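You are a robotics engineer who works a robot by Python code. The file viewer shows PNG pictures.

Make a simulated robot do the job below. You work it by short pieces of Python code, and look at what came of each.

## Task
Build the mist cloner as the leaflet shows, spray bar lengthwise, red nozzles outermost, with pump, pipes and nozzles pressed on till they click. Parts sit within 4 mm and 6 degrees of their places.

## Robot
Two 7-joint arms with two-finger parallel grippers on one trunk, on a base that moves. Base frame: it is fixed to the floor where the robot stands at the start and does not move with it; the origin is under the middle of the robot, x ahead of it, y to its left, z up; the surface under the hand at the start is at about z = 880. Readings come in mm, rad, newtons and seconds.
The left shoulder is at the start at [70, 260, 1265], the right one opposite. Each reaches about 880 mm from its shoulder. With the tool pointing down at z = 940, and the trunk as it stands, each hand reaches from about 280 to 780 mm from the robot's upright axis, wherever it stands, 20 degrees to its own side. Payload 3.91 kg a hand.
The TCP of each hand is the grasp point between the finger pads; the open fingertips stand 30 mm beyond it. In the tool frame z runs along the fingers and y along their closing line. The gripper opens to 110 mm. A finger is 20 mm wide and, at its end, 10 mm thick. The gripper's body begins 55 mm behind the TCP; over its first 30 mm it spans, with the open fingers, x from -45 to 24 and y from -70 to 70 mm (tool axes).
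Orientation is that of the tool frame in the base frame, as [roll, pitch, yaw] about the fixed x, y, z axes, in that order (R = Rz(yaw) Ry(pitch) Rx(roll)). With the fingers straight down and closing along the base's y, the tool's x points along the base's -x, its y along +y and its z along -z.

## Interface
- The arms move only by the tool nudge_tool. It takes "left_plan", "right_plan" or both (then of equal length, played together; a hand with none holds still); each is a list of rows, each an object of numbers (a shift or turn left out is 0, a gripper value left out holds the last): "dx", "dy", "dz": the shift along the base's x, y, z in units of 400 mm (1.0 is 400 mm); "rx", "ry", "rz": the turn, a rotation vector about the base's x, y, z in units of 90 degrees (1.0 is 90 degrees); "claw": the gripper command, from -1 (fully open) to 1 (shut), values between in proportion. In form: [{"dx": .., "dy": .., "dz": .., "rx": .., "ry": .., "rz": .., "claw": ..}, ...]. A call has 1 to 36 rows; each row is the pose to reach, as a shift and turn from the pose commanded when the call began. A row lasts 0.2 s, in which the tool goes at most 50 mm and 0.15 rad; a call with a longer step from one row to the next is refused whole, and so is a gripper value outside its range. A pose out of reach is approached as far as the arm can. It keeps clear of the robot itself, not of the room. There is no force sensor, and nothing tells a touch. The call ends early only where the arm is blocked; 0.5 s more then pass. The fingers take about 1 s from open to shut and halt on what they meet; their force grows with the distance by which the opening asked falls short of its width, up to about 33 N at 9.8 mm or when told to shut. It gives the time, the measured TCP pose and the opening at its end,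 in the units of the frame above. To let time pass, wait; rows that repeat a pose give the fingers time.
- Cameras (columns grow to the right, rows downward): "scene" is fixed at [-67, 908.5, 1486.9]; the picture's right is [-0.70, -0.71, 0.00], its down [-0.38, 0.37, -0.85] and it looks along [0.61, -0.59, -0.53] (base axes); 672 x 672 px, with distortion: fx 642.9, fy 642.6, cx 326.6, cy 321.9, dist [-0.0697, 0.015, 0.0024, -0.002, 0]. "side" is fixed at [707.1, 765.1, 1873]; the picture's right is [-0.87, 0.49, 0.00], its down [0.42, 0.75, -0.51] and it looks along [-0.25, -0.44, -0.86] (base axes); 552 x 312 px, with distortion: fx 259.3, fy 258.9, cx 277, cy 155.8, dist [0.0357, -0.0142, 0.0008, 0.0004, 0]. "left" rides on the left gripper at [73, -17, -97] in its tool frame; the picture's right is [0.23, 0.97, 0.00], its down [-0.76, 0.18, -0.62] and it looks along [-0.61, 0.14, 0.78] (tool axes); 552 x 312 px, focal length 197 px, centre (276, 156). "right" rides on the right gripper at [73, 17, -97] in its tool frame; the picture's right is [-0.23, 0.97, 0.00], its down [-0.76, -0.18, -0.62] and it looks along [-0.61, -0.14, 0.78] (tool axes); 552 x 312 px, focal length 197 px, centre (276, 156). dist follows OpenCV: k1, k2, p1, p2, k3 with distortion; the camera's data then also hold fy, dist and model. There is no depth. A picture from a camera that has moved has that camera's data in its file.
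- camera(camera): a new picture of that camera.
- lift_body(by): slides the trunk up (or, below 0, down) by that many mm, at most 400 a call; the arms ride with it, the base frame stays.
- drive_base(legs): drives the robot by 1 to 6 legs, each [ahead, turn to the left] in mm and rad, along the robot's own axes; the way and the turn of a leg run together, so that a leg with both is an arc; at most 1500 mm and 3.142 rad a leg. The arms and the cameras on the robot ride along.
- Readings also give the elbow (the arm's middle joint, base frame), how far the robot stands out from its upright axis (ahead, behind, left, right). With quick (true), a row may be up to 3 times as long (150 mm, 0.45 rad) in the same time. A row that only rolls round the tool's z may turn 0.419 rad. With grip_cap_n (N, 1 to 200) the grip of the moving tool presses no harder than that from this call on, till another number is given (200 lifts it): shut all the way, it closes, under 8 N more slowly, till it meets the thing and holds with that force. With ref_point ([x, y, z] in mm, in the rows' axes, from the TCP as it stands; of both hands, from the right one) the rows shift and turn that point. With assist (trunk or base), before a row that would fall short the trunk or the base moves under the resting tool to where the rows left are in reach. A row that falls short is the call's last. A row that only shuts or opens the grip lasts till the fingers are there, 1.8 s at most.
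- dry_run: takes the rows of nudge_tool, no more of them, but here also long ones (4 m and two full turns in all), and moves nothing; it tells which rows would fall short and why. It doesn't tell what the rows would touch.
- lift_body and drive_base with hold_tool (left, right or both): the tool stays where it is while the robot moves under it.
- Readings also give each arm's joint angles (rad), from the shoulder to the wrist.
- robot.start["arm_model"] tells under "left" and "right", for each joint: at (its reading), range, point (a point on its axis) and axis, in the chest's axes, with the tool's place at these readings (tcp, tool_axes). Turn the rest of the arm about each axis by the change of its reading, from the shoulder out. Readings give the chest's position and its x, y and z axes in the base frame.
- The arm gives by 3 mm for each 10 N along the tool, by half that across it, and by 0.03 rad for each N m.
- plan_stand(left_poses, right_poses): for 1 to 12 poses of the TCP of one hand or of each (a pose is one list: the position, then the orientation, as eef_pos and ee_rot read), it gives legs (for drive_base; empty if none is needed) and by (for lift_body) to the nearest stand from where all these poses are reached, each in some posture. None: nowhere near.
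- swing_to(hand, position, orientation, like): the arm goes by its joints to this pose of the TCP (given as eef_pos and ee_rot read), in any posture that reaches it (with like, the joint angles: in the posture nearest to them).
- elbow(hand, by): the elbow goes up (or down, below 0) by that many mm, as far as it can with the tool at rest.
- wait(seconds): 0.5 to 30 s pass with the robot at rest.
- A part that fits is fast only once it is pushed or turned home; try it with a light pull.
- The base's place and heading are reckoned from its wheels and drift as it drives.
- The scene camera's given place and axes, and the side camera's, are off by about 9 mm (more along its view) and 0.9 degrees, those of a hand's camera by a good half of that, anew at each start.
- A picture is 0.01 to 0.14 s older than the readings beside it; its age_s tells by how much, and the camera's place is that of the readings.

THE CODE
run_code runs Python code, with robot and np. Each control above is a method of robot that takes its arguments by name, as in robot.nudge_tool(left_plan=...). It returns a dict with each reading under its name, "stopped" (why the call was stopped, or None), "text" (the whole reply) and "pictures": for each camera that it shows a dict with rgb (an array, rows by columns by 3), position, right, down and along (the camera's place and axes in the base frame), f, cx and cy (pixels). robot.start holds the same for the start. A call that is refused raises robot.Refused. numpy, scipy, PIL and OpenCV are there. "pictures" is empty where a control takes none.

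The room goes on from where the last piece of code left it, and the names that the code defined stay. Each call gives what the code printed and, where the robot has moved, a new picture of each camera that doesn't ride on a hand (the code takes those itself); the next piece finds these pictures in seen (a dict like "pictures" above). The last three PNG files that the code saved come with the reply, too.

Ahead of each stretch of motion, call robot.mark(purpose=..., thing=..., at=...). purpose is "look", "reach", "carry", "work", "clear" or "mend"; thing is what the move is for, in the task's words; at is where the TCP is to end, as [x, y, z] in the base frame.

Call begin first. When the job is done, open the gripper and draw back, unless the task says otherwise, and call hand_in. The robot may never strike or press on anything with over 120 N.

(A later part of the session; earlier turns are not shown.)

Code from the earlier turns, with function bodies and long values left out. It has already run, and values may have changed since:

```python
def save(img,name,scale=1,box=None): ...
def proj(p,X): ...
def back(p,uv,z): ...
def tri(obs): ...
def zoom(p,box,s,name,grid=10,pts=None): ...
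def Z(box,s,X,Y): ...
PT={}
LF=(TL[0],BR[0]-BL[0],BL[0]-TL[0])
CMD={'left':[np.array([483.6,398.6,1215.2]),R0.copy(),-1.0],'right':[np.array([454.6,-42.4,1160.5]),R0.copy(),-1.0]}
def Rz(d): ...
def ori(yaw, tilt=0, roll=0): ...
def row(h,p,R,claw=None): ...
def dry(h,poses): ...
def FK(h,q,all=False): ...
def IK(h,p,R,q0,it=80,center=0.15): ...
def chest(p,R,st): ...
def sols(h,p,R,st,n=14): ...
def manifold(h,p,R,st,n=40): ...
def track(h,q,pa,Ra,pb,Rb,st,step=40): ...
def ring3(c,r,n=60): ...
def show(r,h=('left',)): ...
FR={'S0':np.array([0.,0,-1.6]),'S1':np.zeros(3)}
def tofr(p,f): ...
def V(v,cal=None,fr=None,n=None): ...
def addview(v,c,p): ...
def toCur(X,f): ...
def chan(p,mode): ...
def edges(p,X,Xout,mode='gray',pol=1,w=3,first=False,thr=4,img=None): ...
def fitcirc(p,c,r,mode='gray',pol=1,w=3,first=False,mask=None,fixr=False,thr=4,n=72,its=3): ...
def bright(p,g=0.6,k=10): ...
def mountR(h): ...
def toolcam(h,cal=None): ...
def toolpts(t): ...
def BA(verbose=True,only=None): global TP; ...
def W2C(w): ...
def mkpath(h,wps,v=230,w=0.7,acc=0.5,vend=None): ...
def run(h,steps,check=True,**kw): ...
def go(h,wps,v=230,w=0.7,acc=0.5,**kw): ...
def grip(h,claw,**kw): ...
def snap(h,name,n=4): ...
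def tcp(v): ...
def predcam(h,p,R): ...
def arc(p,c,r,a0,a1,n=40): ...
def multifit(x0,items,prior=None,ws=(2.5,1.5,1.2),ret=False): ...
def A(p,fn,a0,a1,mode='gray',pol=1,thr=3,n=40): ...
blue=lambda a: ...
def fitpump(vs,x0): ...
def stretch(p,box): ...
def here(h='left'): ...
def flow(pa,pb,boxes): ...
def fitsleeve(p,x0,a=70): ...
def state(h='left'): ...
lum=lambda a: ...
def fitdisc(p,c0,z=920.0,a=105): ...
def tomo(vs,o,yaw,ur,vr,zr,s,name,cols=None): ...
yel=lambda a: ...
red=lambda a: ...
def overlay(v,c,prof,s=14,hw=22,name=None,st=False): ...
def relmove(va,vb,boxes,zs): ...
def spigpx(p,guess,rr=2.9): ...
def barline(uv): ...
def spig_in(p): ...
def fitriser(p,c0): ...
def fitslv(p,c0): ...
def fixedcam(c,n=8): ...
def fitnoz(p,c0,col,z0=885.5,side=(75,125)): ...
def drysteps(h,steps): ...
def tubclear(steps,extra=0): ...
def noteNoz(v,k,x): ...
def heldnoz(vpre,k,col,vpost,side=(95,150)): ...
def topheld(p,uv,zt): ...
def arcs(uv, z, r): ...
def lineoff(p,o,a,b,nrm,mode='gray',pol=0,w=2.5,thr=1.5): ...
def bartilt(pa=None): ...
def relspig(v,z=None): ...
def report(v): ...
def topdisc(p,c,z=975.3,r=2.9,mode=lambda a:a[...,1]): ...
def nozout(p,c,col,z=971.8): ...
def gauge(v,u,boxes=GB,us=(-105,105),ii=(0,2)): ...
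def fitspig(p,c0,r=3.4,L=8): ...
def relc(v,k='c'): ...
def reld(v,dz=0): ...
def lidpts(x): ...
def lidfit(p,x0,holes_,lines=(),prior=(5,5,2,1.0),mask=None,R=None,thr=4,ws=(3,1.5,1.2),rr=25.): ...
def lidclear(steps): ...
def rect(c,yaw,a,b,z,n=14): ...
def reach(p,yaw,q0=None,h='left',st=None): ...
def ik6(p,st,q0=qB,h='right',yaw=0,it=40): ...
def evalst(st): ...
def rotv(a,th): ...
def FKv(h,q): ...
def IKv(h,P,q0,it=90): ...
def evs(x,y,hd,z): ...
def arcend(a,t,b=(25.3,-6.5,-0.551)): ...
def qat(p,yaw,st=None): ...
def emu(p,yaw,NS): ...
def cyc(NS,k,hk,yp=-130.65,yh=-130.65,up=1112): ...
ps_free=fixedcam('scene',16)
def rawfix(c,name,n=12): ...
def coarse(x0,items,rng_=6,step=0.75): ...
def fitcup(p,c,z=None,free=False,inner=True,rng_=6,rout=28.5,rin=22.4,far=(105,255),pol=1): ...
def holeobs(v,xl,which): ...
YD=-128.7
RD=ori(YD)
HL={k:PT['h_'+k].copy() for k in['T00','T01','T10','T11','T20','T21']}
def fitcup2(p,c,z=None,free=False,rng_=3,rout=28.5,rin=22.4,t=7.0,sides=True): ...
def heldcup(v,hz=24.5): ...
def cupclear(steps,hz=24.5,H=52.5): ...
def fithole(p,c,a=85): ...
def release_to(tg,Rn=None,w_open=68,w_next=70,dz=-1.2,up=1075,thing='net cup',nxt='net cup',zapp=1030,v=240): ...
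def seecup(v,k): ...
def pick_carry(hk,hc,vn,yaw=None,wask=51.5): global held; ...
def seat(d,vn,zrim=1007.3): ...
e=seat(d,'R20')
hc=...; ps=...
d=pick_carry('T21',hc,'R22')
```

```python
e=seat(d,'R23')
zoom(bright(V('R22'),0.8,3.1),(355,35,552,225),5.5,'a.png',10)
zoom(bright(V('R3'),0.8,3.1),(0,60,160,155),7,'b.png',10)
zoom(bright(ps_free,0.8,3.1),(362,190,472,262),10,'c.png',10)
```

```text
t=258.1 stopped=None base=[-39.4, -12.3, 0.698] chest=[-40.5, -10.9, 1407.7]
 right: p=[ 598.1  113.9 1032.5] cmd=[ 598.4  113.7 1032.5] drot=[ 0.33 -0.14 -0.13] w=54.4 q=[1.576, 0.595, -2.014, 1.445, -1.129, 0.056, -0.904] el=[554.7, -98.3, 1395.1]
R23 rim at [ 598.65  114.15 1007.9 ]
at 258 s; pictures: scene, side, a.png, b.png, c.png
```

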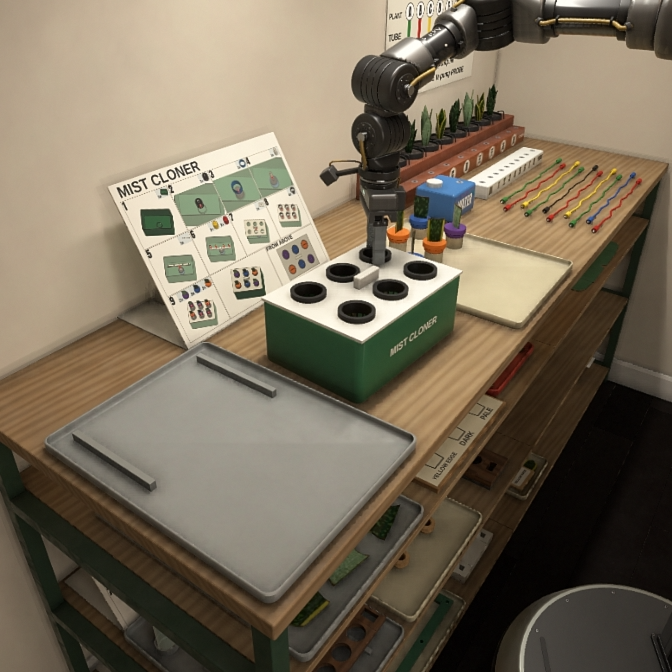

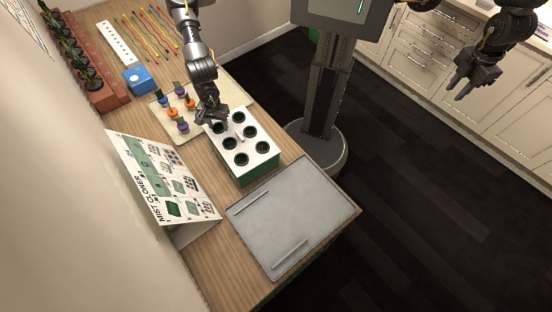

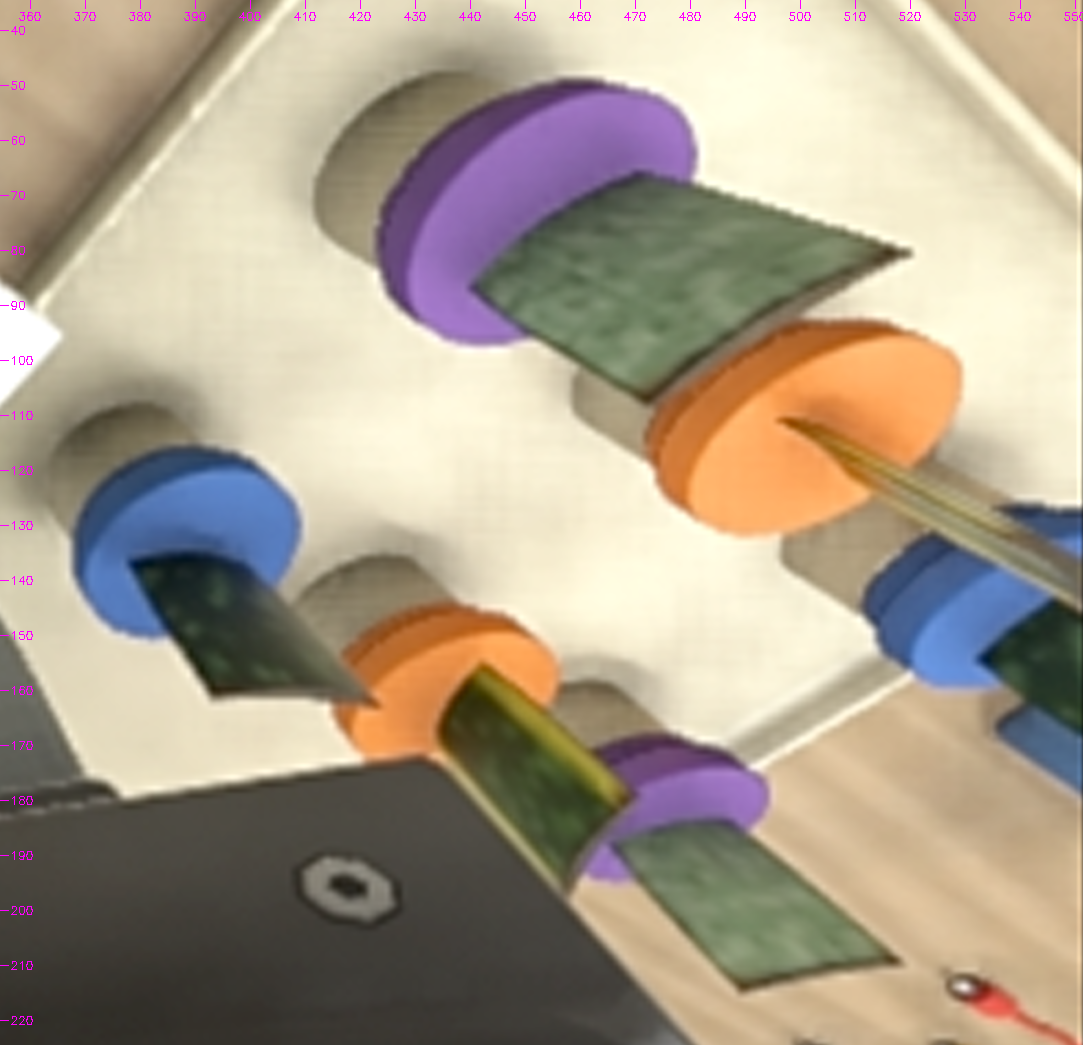

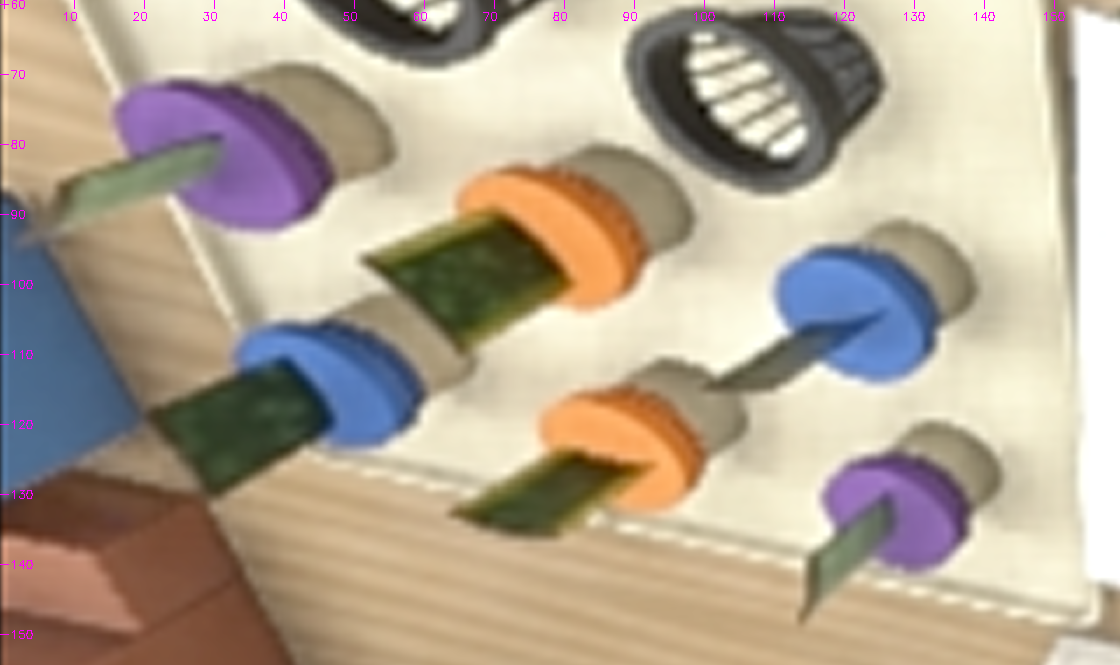

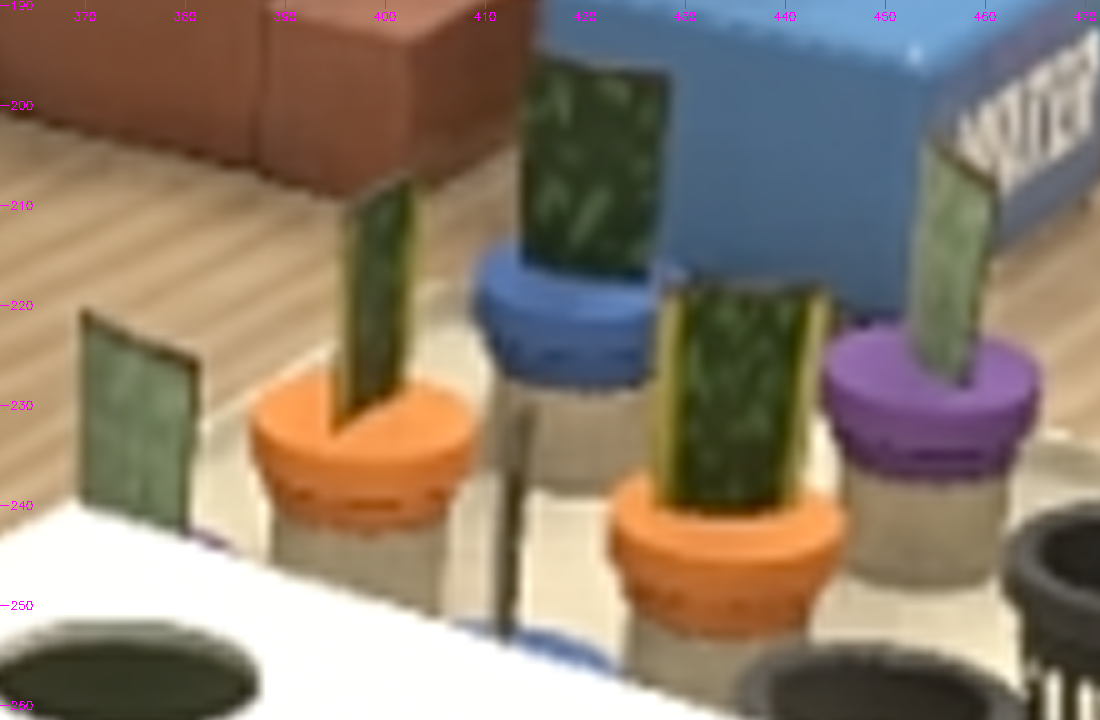

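```python
b22=(355,35,552,225); b3=(0,60,160,155); bs=(362,190,472,262)
print(tri([(V('R22'),Z(b22,5.5,637,798)),(V('R3'),Z(b3,7,465,353)),(ps_free,Z(bs,10,665,285))]))
print(tri([(V('R22'),Z(b22,5.5,570,893)),(V('R3'),Z(b3,7,360,258)),(ps_free,Z(bs,10,832,285))]))
LV={}
def leaf(k,p,box,s,a,b,z):
    A_,B_=back(p,[Z(box,s,*a),Z(box,s,*b)],z); d=B_-A_; yw=np.degrees(np.arctan2(d[1],d[0]))%180; print(k,z,'mid',((A_+B_)/2)[:2].round(1),'w',np.linalg.norm(d).round(1),'yaw',yw.round(1)); LV.setdefault(k,[]).append(yw)
zt=976
q=V('R22')
leaf('P1',q,b22,5.5,(470,287),(637,172),931);leaf('P1',q,b22,5.5,(648,403),(910,253),zt);leaf('P1',ps_free,bs,10,(82,310),(202,358),zt)
leaf('B1',q,b22,5.5,(213,697),(380,705),zt);leaf('B1',V('R3'),b3,7,(800,325),(885,313),931); leaf('B1',V('R9'),(0,0),2,(561,20),(783,36),zt)
leaf('O1',q,b22,5.5,(440,735),(482,663),931);leaf('O1',q,b22,5.5,(570,893),(637,798),zt);leaf('O1',V('R3'),b3,7,(360,258),(465,353),zt);leaf('O1',V('R9'),(0,0),2,(984,322),(1082,192),zt)
leaf('P2',q,b22,5.5,(612,845),(728,820),931);leaf('P2',q,b22,5.5,(742,992),(900,962),zt);leaf('P2',ps_free,bs,10,(922,135),(1000,185),zt)
leaf('B2',V('R3'),b3,7,(290,358),(332,422),931);leaf('B2',V('R3'),b3,7,(147,412),(212,497),zt);leaf('B2',ps_free,bs,10,(525,58),(672,70),zt)
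leaf('O2',V('R3'),b3,7,(572,452),(652,465),931);leaf('O2',V('R3'),b3,7,(450,514),(550,535),zt);leaf('O2',ps_free,bs,10,(343,207),(420,172),zt)
colf={'O':lambda a:a[...,0]-a[...,2],'B':lambda a:a[...,2]-a[...,0],'P':lambda a:0.5*(a[...,0]+a[...,2])-a[...,1]}
def collitems(p,k,near=True):
    it=[A(p,lambda x:(x[0],x[1],x[2],x[3]),85,135,colf[k[0]],-1,3,16),A(p,lambda x:(x[0],x[1],x[2],x[3]),-135,-85,colf[k[0]],-1,3,16)]
    if near: it.append(A(p,lambda x:(x[0],x[1],x[2],x[3]),-60,60,'gray',-1,2,30))
    return it
for k,vs in dict(P1=['R22','R23','R3'],B1=['R22','R3'],O1=['R22','R3','R9','scene2'],P2=['R3','R15','scene2'],O2=['R22','R3','scene2'],B2=['R3','scene2']).items():
    its=sum([collitems(V(v),k) for v in vs],[])
    x0=coarse([*PT[k][:2],931,23.5],its,3,1.0); x,info=multifit(x0,its,prior=[5,5,3,1],ws=(1.5,1.2)); print(k,x.round(2),PT[k].round(1),[i[1] for i in info])
    PT[k+'t']=x[:3].copy()
```

```text
(array([ 665.94796612, -138.89486131,  984.73933672]), [array([-1.9,  4.2]), array([-3.8, -2. ]), array([-5.5,  1.8])])
(array([ 642.66489321, -165.58783002,  983.35650117]), [array([-1.1,  3.8]), array([-4.3, -2.7]), array([-5.7,  2. ])])
P1 931 mid [728.4 -33.5] w 30.6 yaw 175.5
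P1 976 mid [731.1 -41.8] w 37.2 yaw 173.3
P1 976 mid [738.2 -73.3] w 34.9 yaw 176.1
B1 976 mid [637.  -56.9] w 37.4 yaw 125.1
B1 931 mid [640.3 -50. ] w 33.9 yaw 124.6
B1 976 mid [639.3 -50.3] w 40.0 yaw 124.9
O1 931 mid [ 659.2 -145.4] w 25.8 yaw 42.2
O1 976 mid [ 658.7 -159.6] w 34.5 yaw 44.9
O1 976 mid [ 664.2 -151.8] w 35.1 yaw 46.7
O1 976 mid [ 662.4 -158.6] w 38.2 yaw 44.0
P2 931 mid [ 673.8 -247.8] w 29.9 yaw 150.2
P2 976 mid [ 673.9 -262.6] w 36.0 yaw 151.2
P2 976 mid [ 673.  -281.5] w 33.1 yaw 155.5
B2 931 mid [ 763.4 -230.6] w 26.9 yaw 19.0
B2 976 mid [ 768.9 -235.7] w 34.5 yaw 20.0
B2 976 mid [ 767.9 -273.4] w 34.1 yaw 31.6
O2 931 mid [ 745.9 -130.6] w 28.7 yaw 105.1
O2 976 mid [ 751.7 -137.3] w 32.4 yaw 100.5
O2 976 mid [ 754.  -174.5] w 28.9 yaw 92.1
P1 [727.94 -31.41 931.72  24.71] [726.1 -32.  930.7] [0.16, -0.21, -0.05, -0.07, 0.06, 0.05, 0.32, 0.61, -0.03]
B1 [639.33 -46.79 931.45  24.55] [638.8 -46.5 931.1] [0.01, -0.17, -0.09, 0.13, 0.25, 0.09]
O1 [ 657.4  -145.77  931.31   24.79] [ 656.2 -144.7  930.6] [0.2, 0.26, -0.12, 0.22, 0.17, -0.2, -0.12, -0.83, 0.08, -0.3, 0.08, 0.09]
P2 [ 673.93 -244.19  931.64   24.82] [ 672.9 -242.   931.1] [0.53, 0.15, -0.08, -0.22, -0.15, -0.01, 0.18, -0.12, -0.05]
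O2 [ 745.8  -130.44  931.27   24.94] [ 743.7 -129.1  932.2] [-0.03, -0.23, -0.05, 0.29, 0.3, -0.12, -0.05, 0.24, 0.08]
B2 [ 761.73 -227.75  932.08   24.33] [ 761.1 -227.3  930.7] [-0.02, 0.1, 0.0, -0.71, -0.01, -0.0]
at 258 s; pictures: none, as the robot has not moved
```

```python
q=V('L93')
# rectify the plan view by its four corners as seen in the hand picture
src=np.float32([[982,209],[1128,285],[976,404],[868,338]])/2
zoom(q,(425,95,552,215),8,'a.png',10)
zoom(V('L105'),(360,55,552,230),5.5,'b.png',10)
zoom(V('L105'),(420,110,552,260),7,'c.png',10) if False else zoom(ps_free,(175,225,330,345),7,'c.png',10)
```

```text
at 258 s; pictures: a.png, b.png, c.png
```

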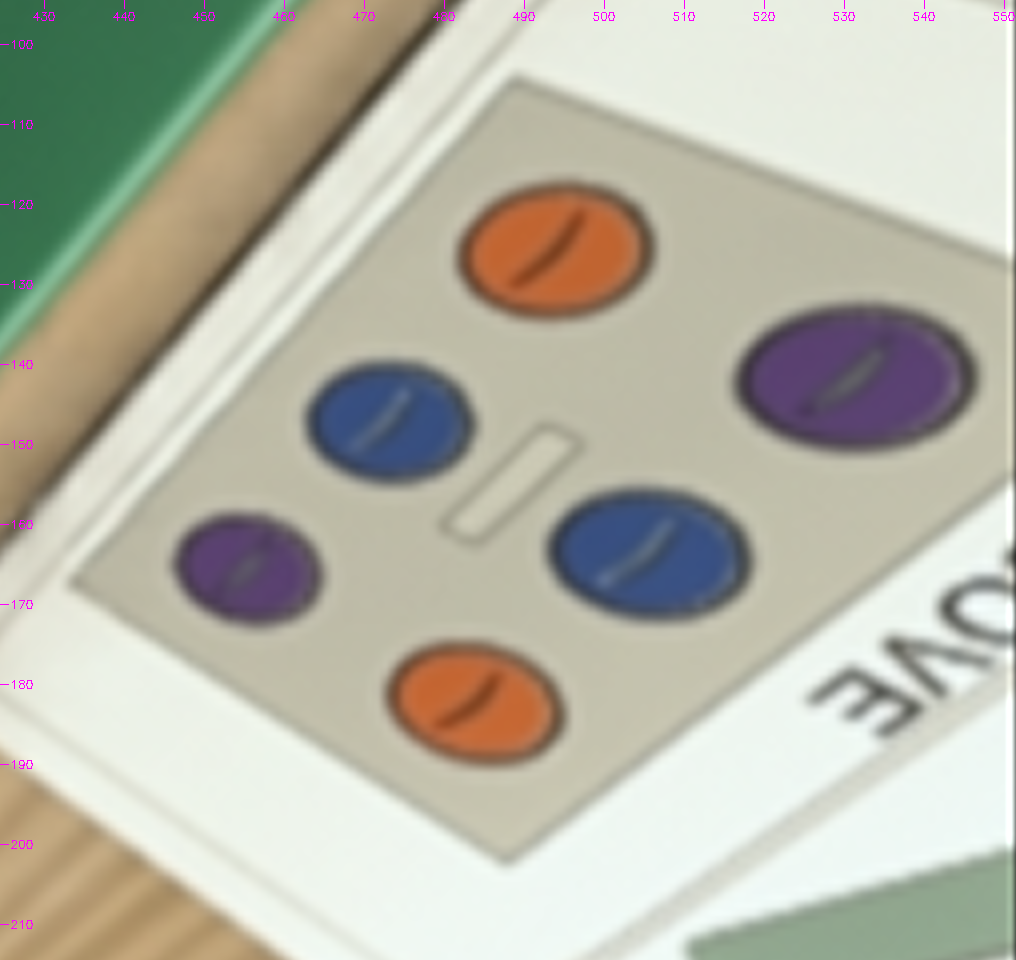

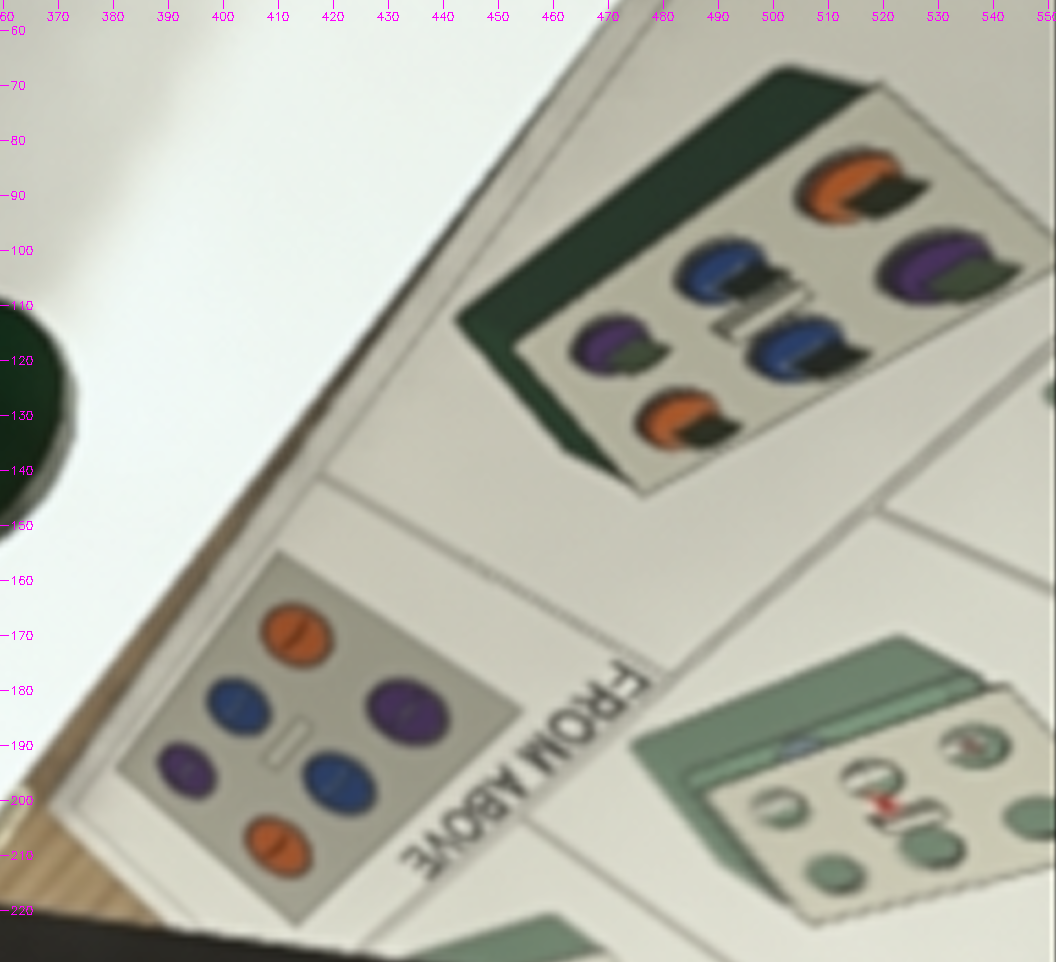

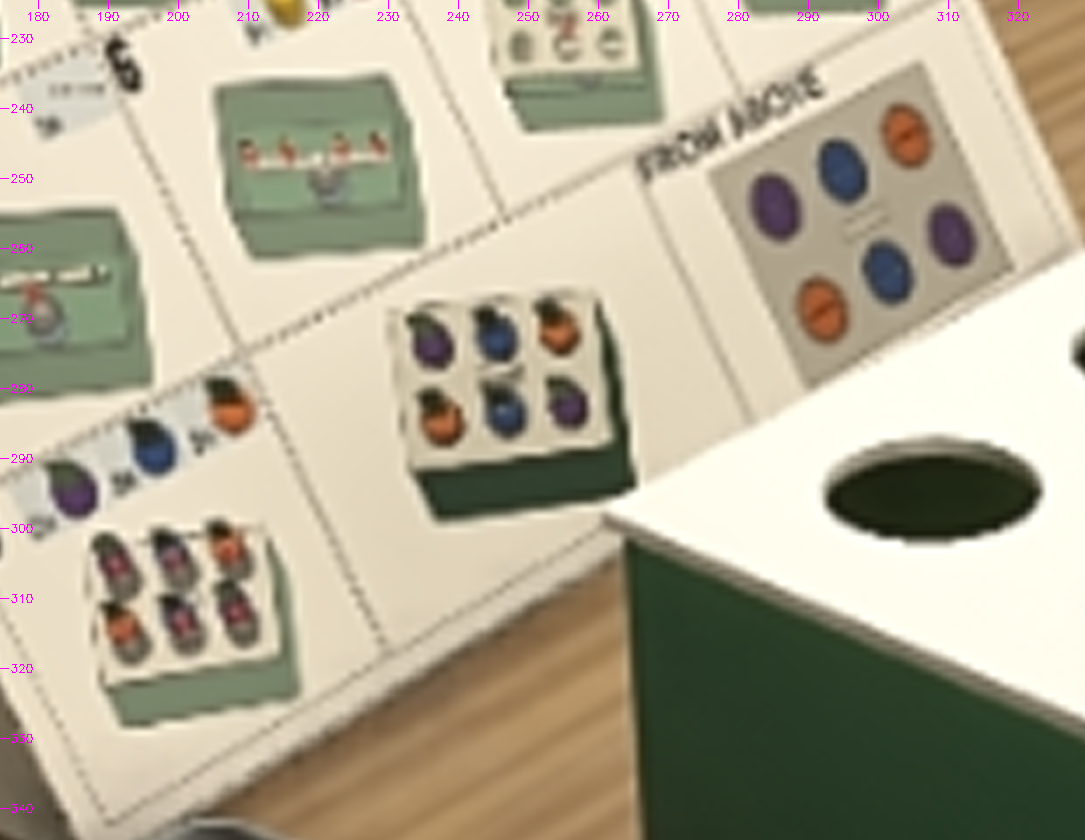

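```python
o_,U_,W_=LF; print('leaflet (S0/S1)',o_.round(0),(o_+U_).round(0),(o_+W_).round(0),(o_+U_+W_).round(0))
print('in S2 (from S0):',[toCur(X,FR['S0']).round(0) for X in(o_,o_+U_,o_+W_,o_+U_+W_)])
CONV=dict(P1=85.0,O1=134.5,B1=34.9,B2=109.5,O2=12.5,P2=61.0)
PLAN=[('P1','T01',-95),('O1','T00',-75),('B1','T11',-145),('B2','T10',-90),('O2','T21',-150),('P2','T20',-110)]
for k,hk,y in PLAN:
    c=PT[k+'t']; h_=HL[hk]; y2=y+6.3-CONV[k]
    seq=[([598,114,1110],YD),([c[0],c[1],1050],y),([c[0],c[1],955],y),([c[0],c[1],1080],y),([(c[0]+h_[0])/2,(c[1]+h_[1])/2,1110],(y+y2)/2),([h_[0],h_[1],1110],y2),([h_[0],h_[1],1038],y2),([h_[0],h_[1],1120],y2)]
    print(k,hk,y,round(y2,1),dry('right',[(np.array(a,float),ori(b)) for a,b in seq]))
```

```text
leaflet (S0/S1) [ 893.  441. 1142.] [ 954.   31. 1149.] [743. 419. 885.] [804.   9. 891.]
in S2 (from S0): [array([ 888.,  456., 1142.]), array([ 955.,   47., 1149.]), array([738., 432., 885.]), array([805.,  23., 891.])]
P1 T01 -95 -173.7 every row is in reach
O1 T00 -75 -203.2 every row is in reach
B1 T11 -145 -173.6 every row is in reach
B2 T10 -90 -193.2 every row is in reach
O2 T21 -150 -156.2 every row is in reach
P2 T20 -110 -164.7 every row is in reach
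at 258 s; pictures: scene, side
```

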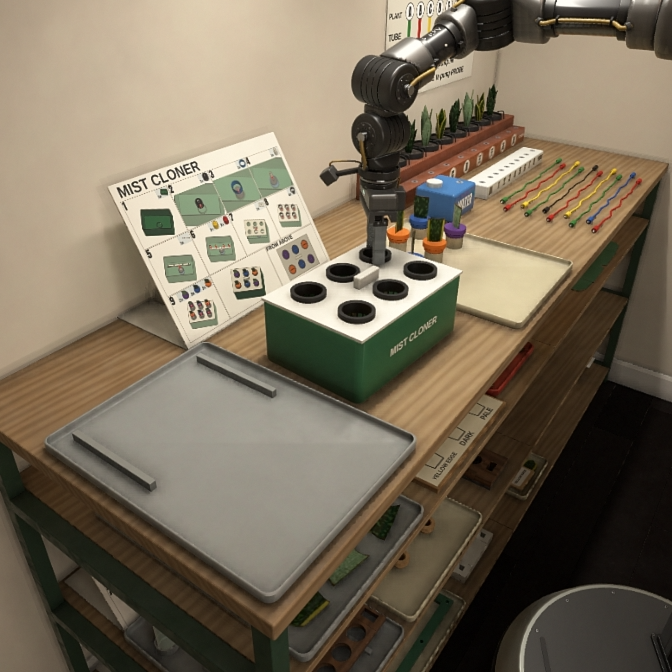

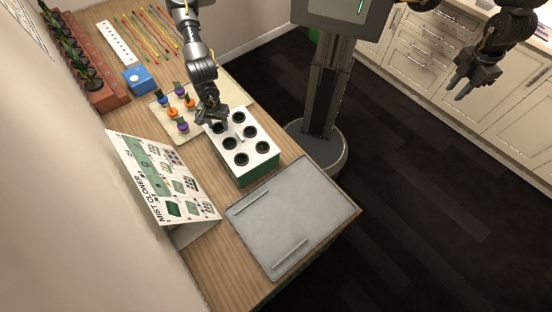

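```python
release_to(None,w_open=66,dz=0)
k='P1'; c=PT[k+'t']; Rk=ori(-95); c0=CMD['right'][0].copy()
robot.mark(purpose='reach',thing='purple collar',at=[round(c[0],1),round(c[1],1),957])
st_=mkpath('right',[(np.array([c0[0],c0[1],1068.]),None,None,22,170),(np.array([c[0],c[1],1062.]),Rk,W2C(62),25),(np.array([c[0],c[1],990.]),None,None,0,130)],v=220)
print([(round(s[0][2]),round(float(np.hypot(*(s[0]-c)[:2])))) for s in st_])
r=run('right',st_)
p=snap('right','R24'); T,R=tcp('R24'); save(p['rgb'],'a.png',2)
def fitcoll(p,k,c,z=None,r=24.7,rng_=3,free=False):
    z=c[2] if z is None else z
    its=collitems(p,k); x0=coarse([c[0],c[1],z,r],its,rng_,0.75) if rng_ else [c[0],c[1],z,r]
    return multifit(x0,its,prior=[5,5,3 if free else .001,.5],ws=(1.5,1.2))
x,info=fitcoll(p,k,c,931.5); print(T,x.round(2),info,(R.T@(x[:3]-T)).round(2))
zoom(bright(p,0.8,3.1),(205,55,355,195),6,'b.png',20,proj(p,ring3(x[:3],x[3],40)))
```

```text
t=258.6 stopped=None base=[-39.4, -12.3, 0.698] chest=[-38.5, -9.6, 1408.0]
 right: p=[ 599.6  113.1 1030.6] cmd=[ 598.4  113.7 1032.5] drot=[ 0.24 -0.07 -0.13] w=66.2 q=[1.573, 0.593, -2.016, 1.445, -1.126, 0.054, -0.904] el=[556.3, -98.7, 1397.4]
[(1039, 194), (1057, 192), (1067, 160), (1066, 121), (1064, 81), (1063, 41), (1056, 6), (1031, 0), (1009, 0), (995, 0), (990, 0)]
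t=261.2 stopped=None base=[-39.4, -12.3, 0.698] chest=[-38.7, -9.9, 1408.0]
 right: p=[727.  -31.5 991.1] cmd=[727.9 -31.4 990. ] drot=[ 0.12  0.08 -0.03] w=62.5 q=[1.52, 0.749, -2.204, 1.031, -0.956, 0.293, -1.965] el=[559.5, -159.3, 1377.0]
[727.9038792  -32.45603677 991.19379722] [727.86 -32.05 931.5   24.68] [(14, 0.05), (11, -0.01), (29, 0.01)] [ 0.17 -0.01 59.69]
at 261 s; pictures: scene, side, a.png, b.png
```

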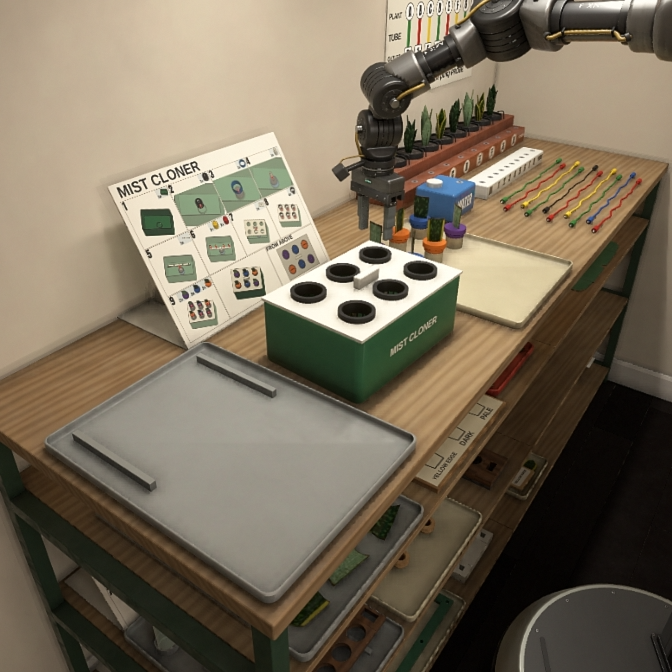

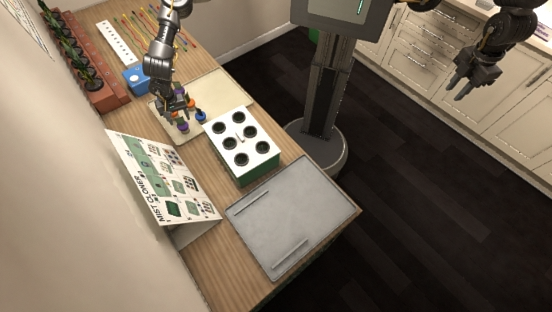

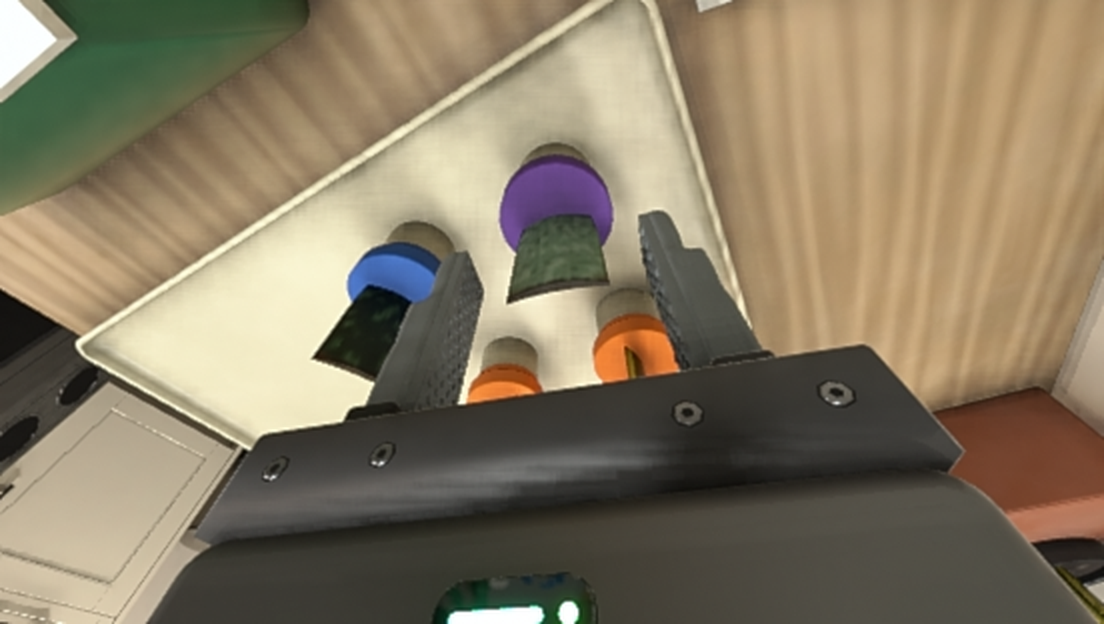

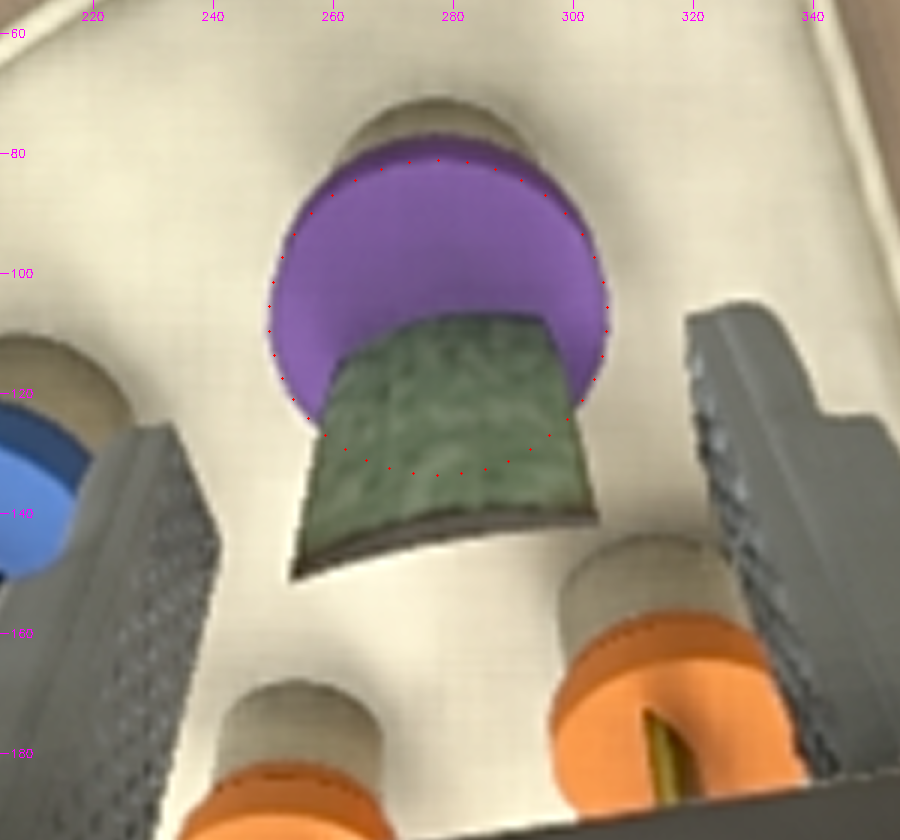

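```python
def flange(p,x):
    y,info=multifit([8.],[A(p,lambda y:(x[0],x[1],x[2]-y[0],x[3]),-40,40,colf[k[0]],-1,3,30)],ws=(3,1.5)); return y
print('flange',flange(p,x))
def leafyaw(p,a,b,z=984):
    A_,B_=back(p,[a,b],z); d=B_-A_; return (np.degrees(np.arctan2(d[1],d[0]))%180).round(1),((A_+B_)/2).round(1),np.linalg.norm(d).round(1)
print(leafyaw(p,Z((205,55),6,290,582),Z((205,55),6,599,524)))
r=go('right',[(np.array([727.9,-31.3,956.0]),None,W2C(59))],v=100)
def seecoll(v,k):
    p=snap('right',v); T,R=tcp(v); x,info=fitcoll(p,k,PT[k+'t'],931.5); hc=R.T@(x[:3]-T); print(v,T.round(1),x.round(2),info,'held',hc.round(2),'flange',flange(p,x))
    zoom(bright(p,0.8,3.1),(190,60,370,215),6,'a.png',20,proj(p,ring3(x[:3],x[3],40))); return hc
hc=seecoll('R25',k)
```

```text
flange [10.41279542]
(np.float64(175.2), array([727.5, -34.2, 984. ]), np.float64(35.8))
t=262.5 stopped=None base=[-39.4, -12.3, 0.698] chest=[-38.9, -9.7, 1408.0]
 right: p=[728.2 -32.9 955.1] cmd=[727.9 -31.3 956. ] drot=[ 0.12  0.08 -0.03] w=59.3 q=[1.429, 0.703, -2.208, 0.932, -0.894, 0.316, -1.977] el=[554.5, -146.6, 1347.4]
R25 [728.3 -32.  954.8] [727.68 -32.47 931.5   24.71] [(15, 0.02), (11, -0.01), (30, -0.0)] held [-0.55 -0.54 23.3 ] flange [11.09786858]
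at 262 s; pictures: scene, side, a.png
```

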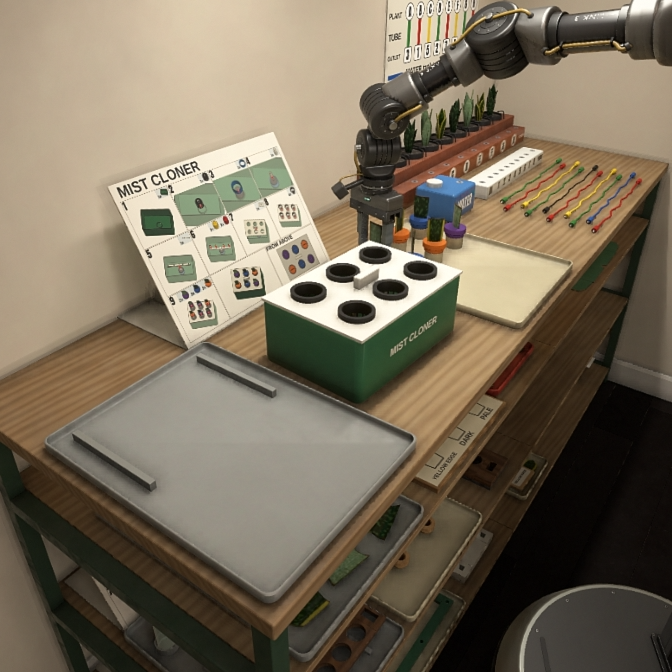

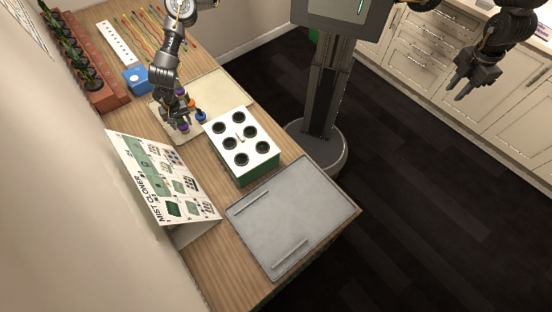

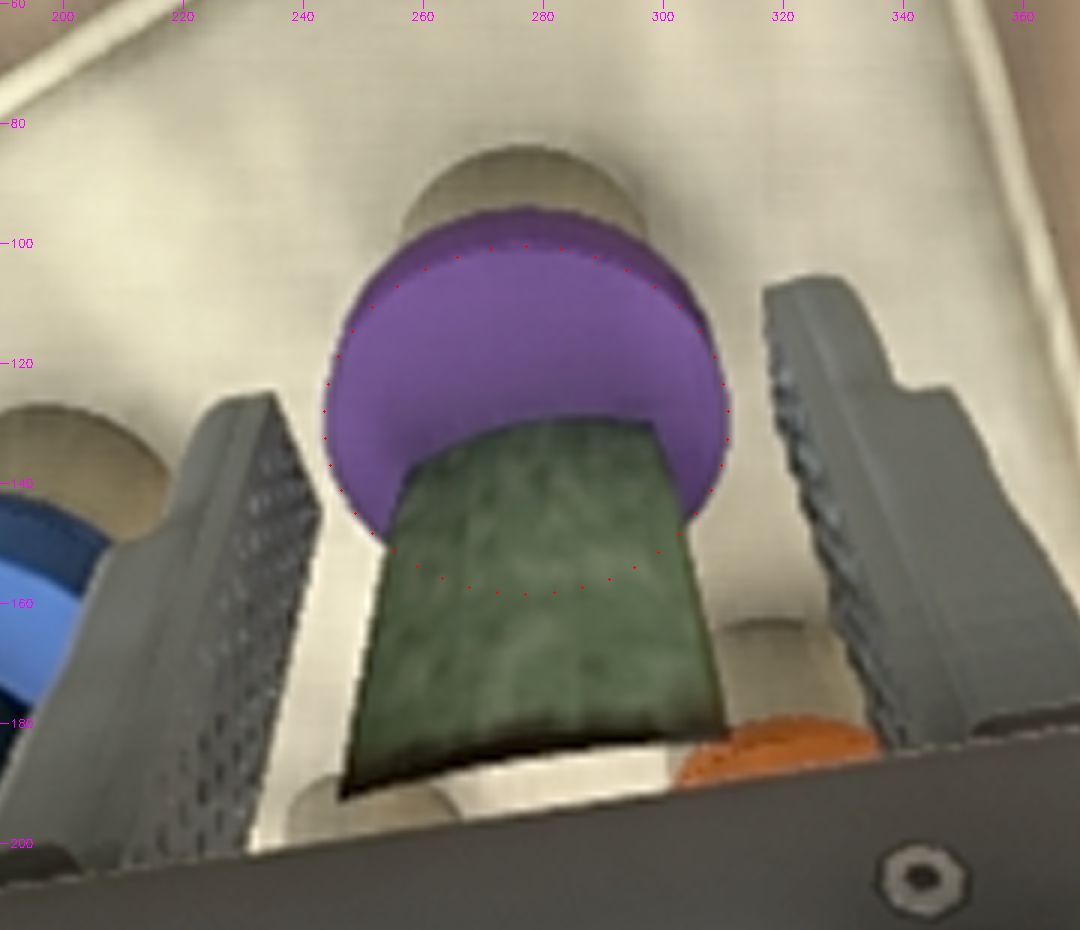

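```python
r=grip('right',W2C(44.5))
p=snap('right','R25g'); T,R=tcp('R25g'); x,info=fitcoll(p,k,PT[k+'t'],931.5); print(x.round(2),(R.T@(x[:3]-T)).round(2), flow(V('R25'),p,[(262,88,295,108),(255,125,300,145)]))
zoom(bright(p,0.8,3.1),(190,60,370,215),6,'a.png',20,proj(p,ring3(x[:3],24.7,40)))
```

```text
t=263.0 stopped=None base=[-39.4, -12.3, 0.698] chest=[-38.8, -9.6, 1408.0]
 right: p=[728.3 -32.8 955. ] cmd=[727.9 -31.3 956. ] drot=[ 0.12  0.08 -0.03] w=48.9 q=[1.429, 0.703, -2.206, 0.932, -0.894, 0.318, -1.977] el=[554.5, -146.6, 1347.4]
[727.88 -32.61 931.5   24.85] [-0.79 -0.42 23.19] [(0.14, 0.02, 0.993), (0.13, -0.01, 0.965)]
at 263 s; pictures: scene, side, a.png
```

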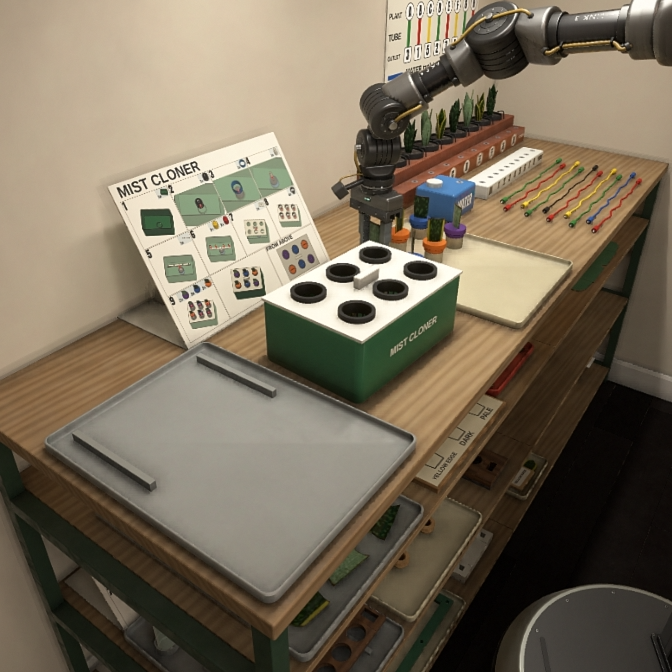

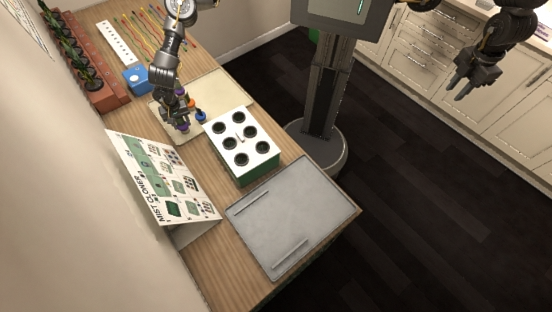

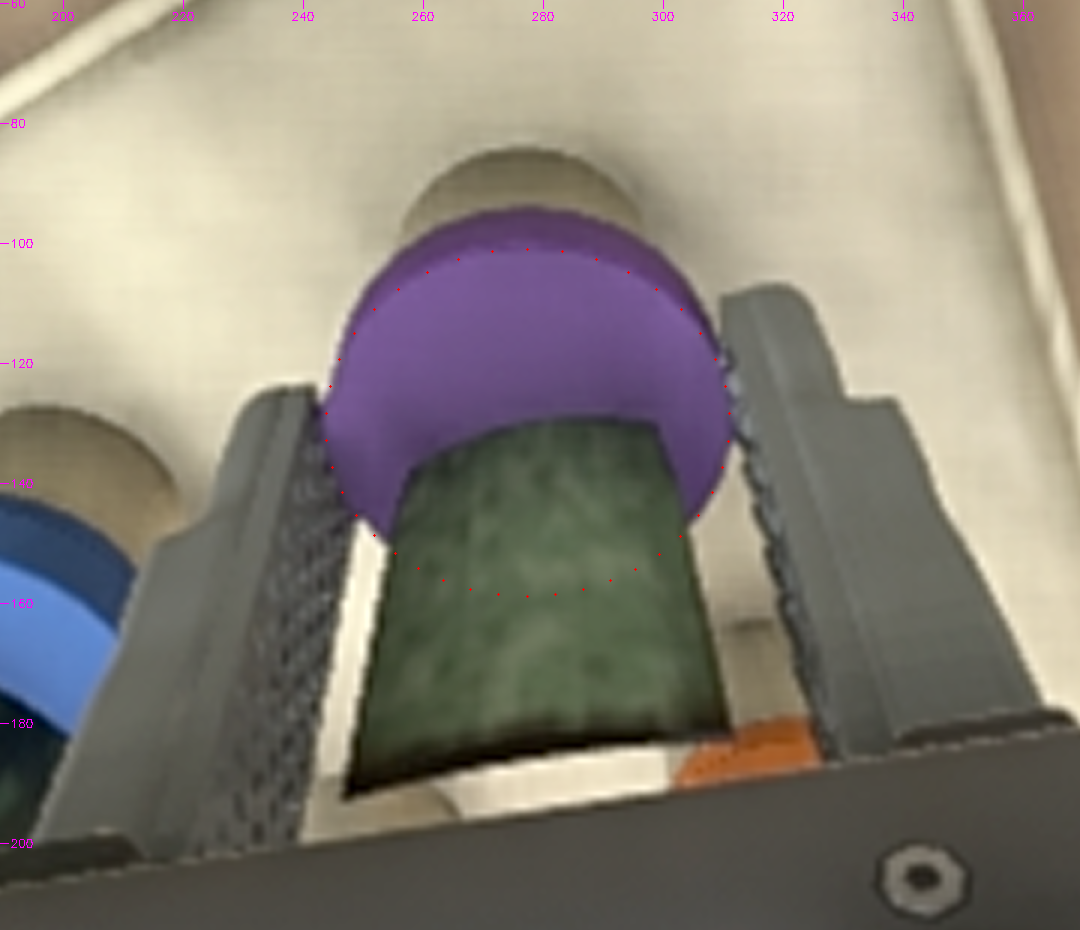

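```python
held=np.array([-0.6,-0.4,23.3]); h_=HL['T01']
robot.mark(purpose='carry',thing='purple collar',at=[round(h_[0],1),round(h_[1],1),1040])
r=go('right',[(CMD['right'][0]+[0,0,45],None,None)],v=110)
p=snap('right','R26'); T,R=tcp('R26'); zoom(bright(p,0.8,3.1),(190,30,370,215),5,'a.png',20)
ps=fixedcam('scene'); zoom(bright(ps,0.8,3.1),(350,180,430,260),10,'b.png',10)
```

```text
t=264.3 stopped=None base=[-39.4, -12.3, 0.698] chest=[-38.8, -9.7, 1408.0]
 right: p=[ 727.7  -30.8 1001.5] cmd=[ 727.9  -31.3 1001. ] drot=[ 0.12  0.08 -0.03] w=48.9 q=[1.539, 0.757, -2.197, 1.052, -0.977, 0.286, -1.963] el=[561.5, -163.5, 1379.4]
at 264 s; pictures: scene, side, a.png, b.png
```

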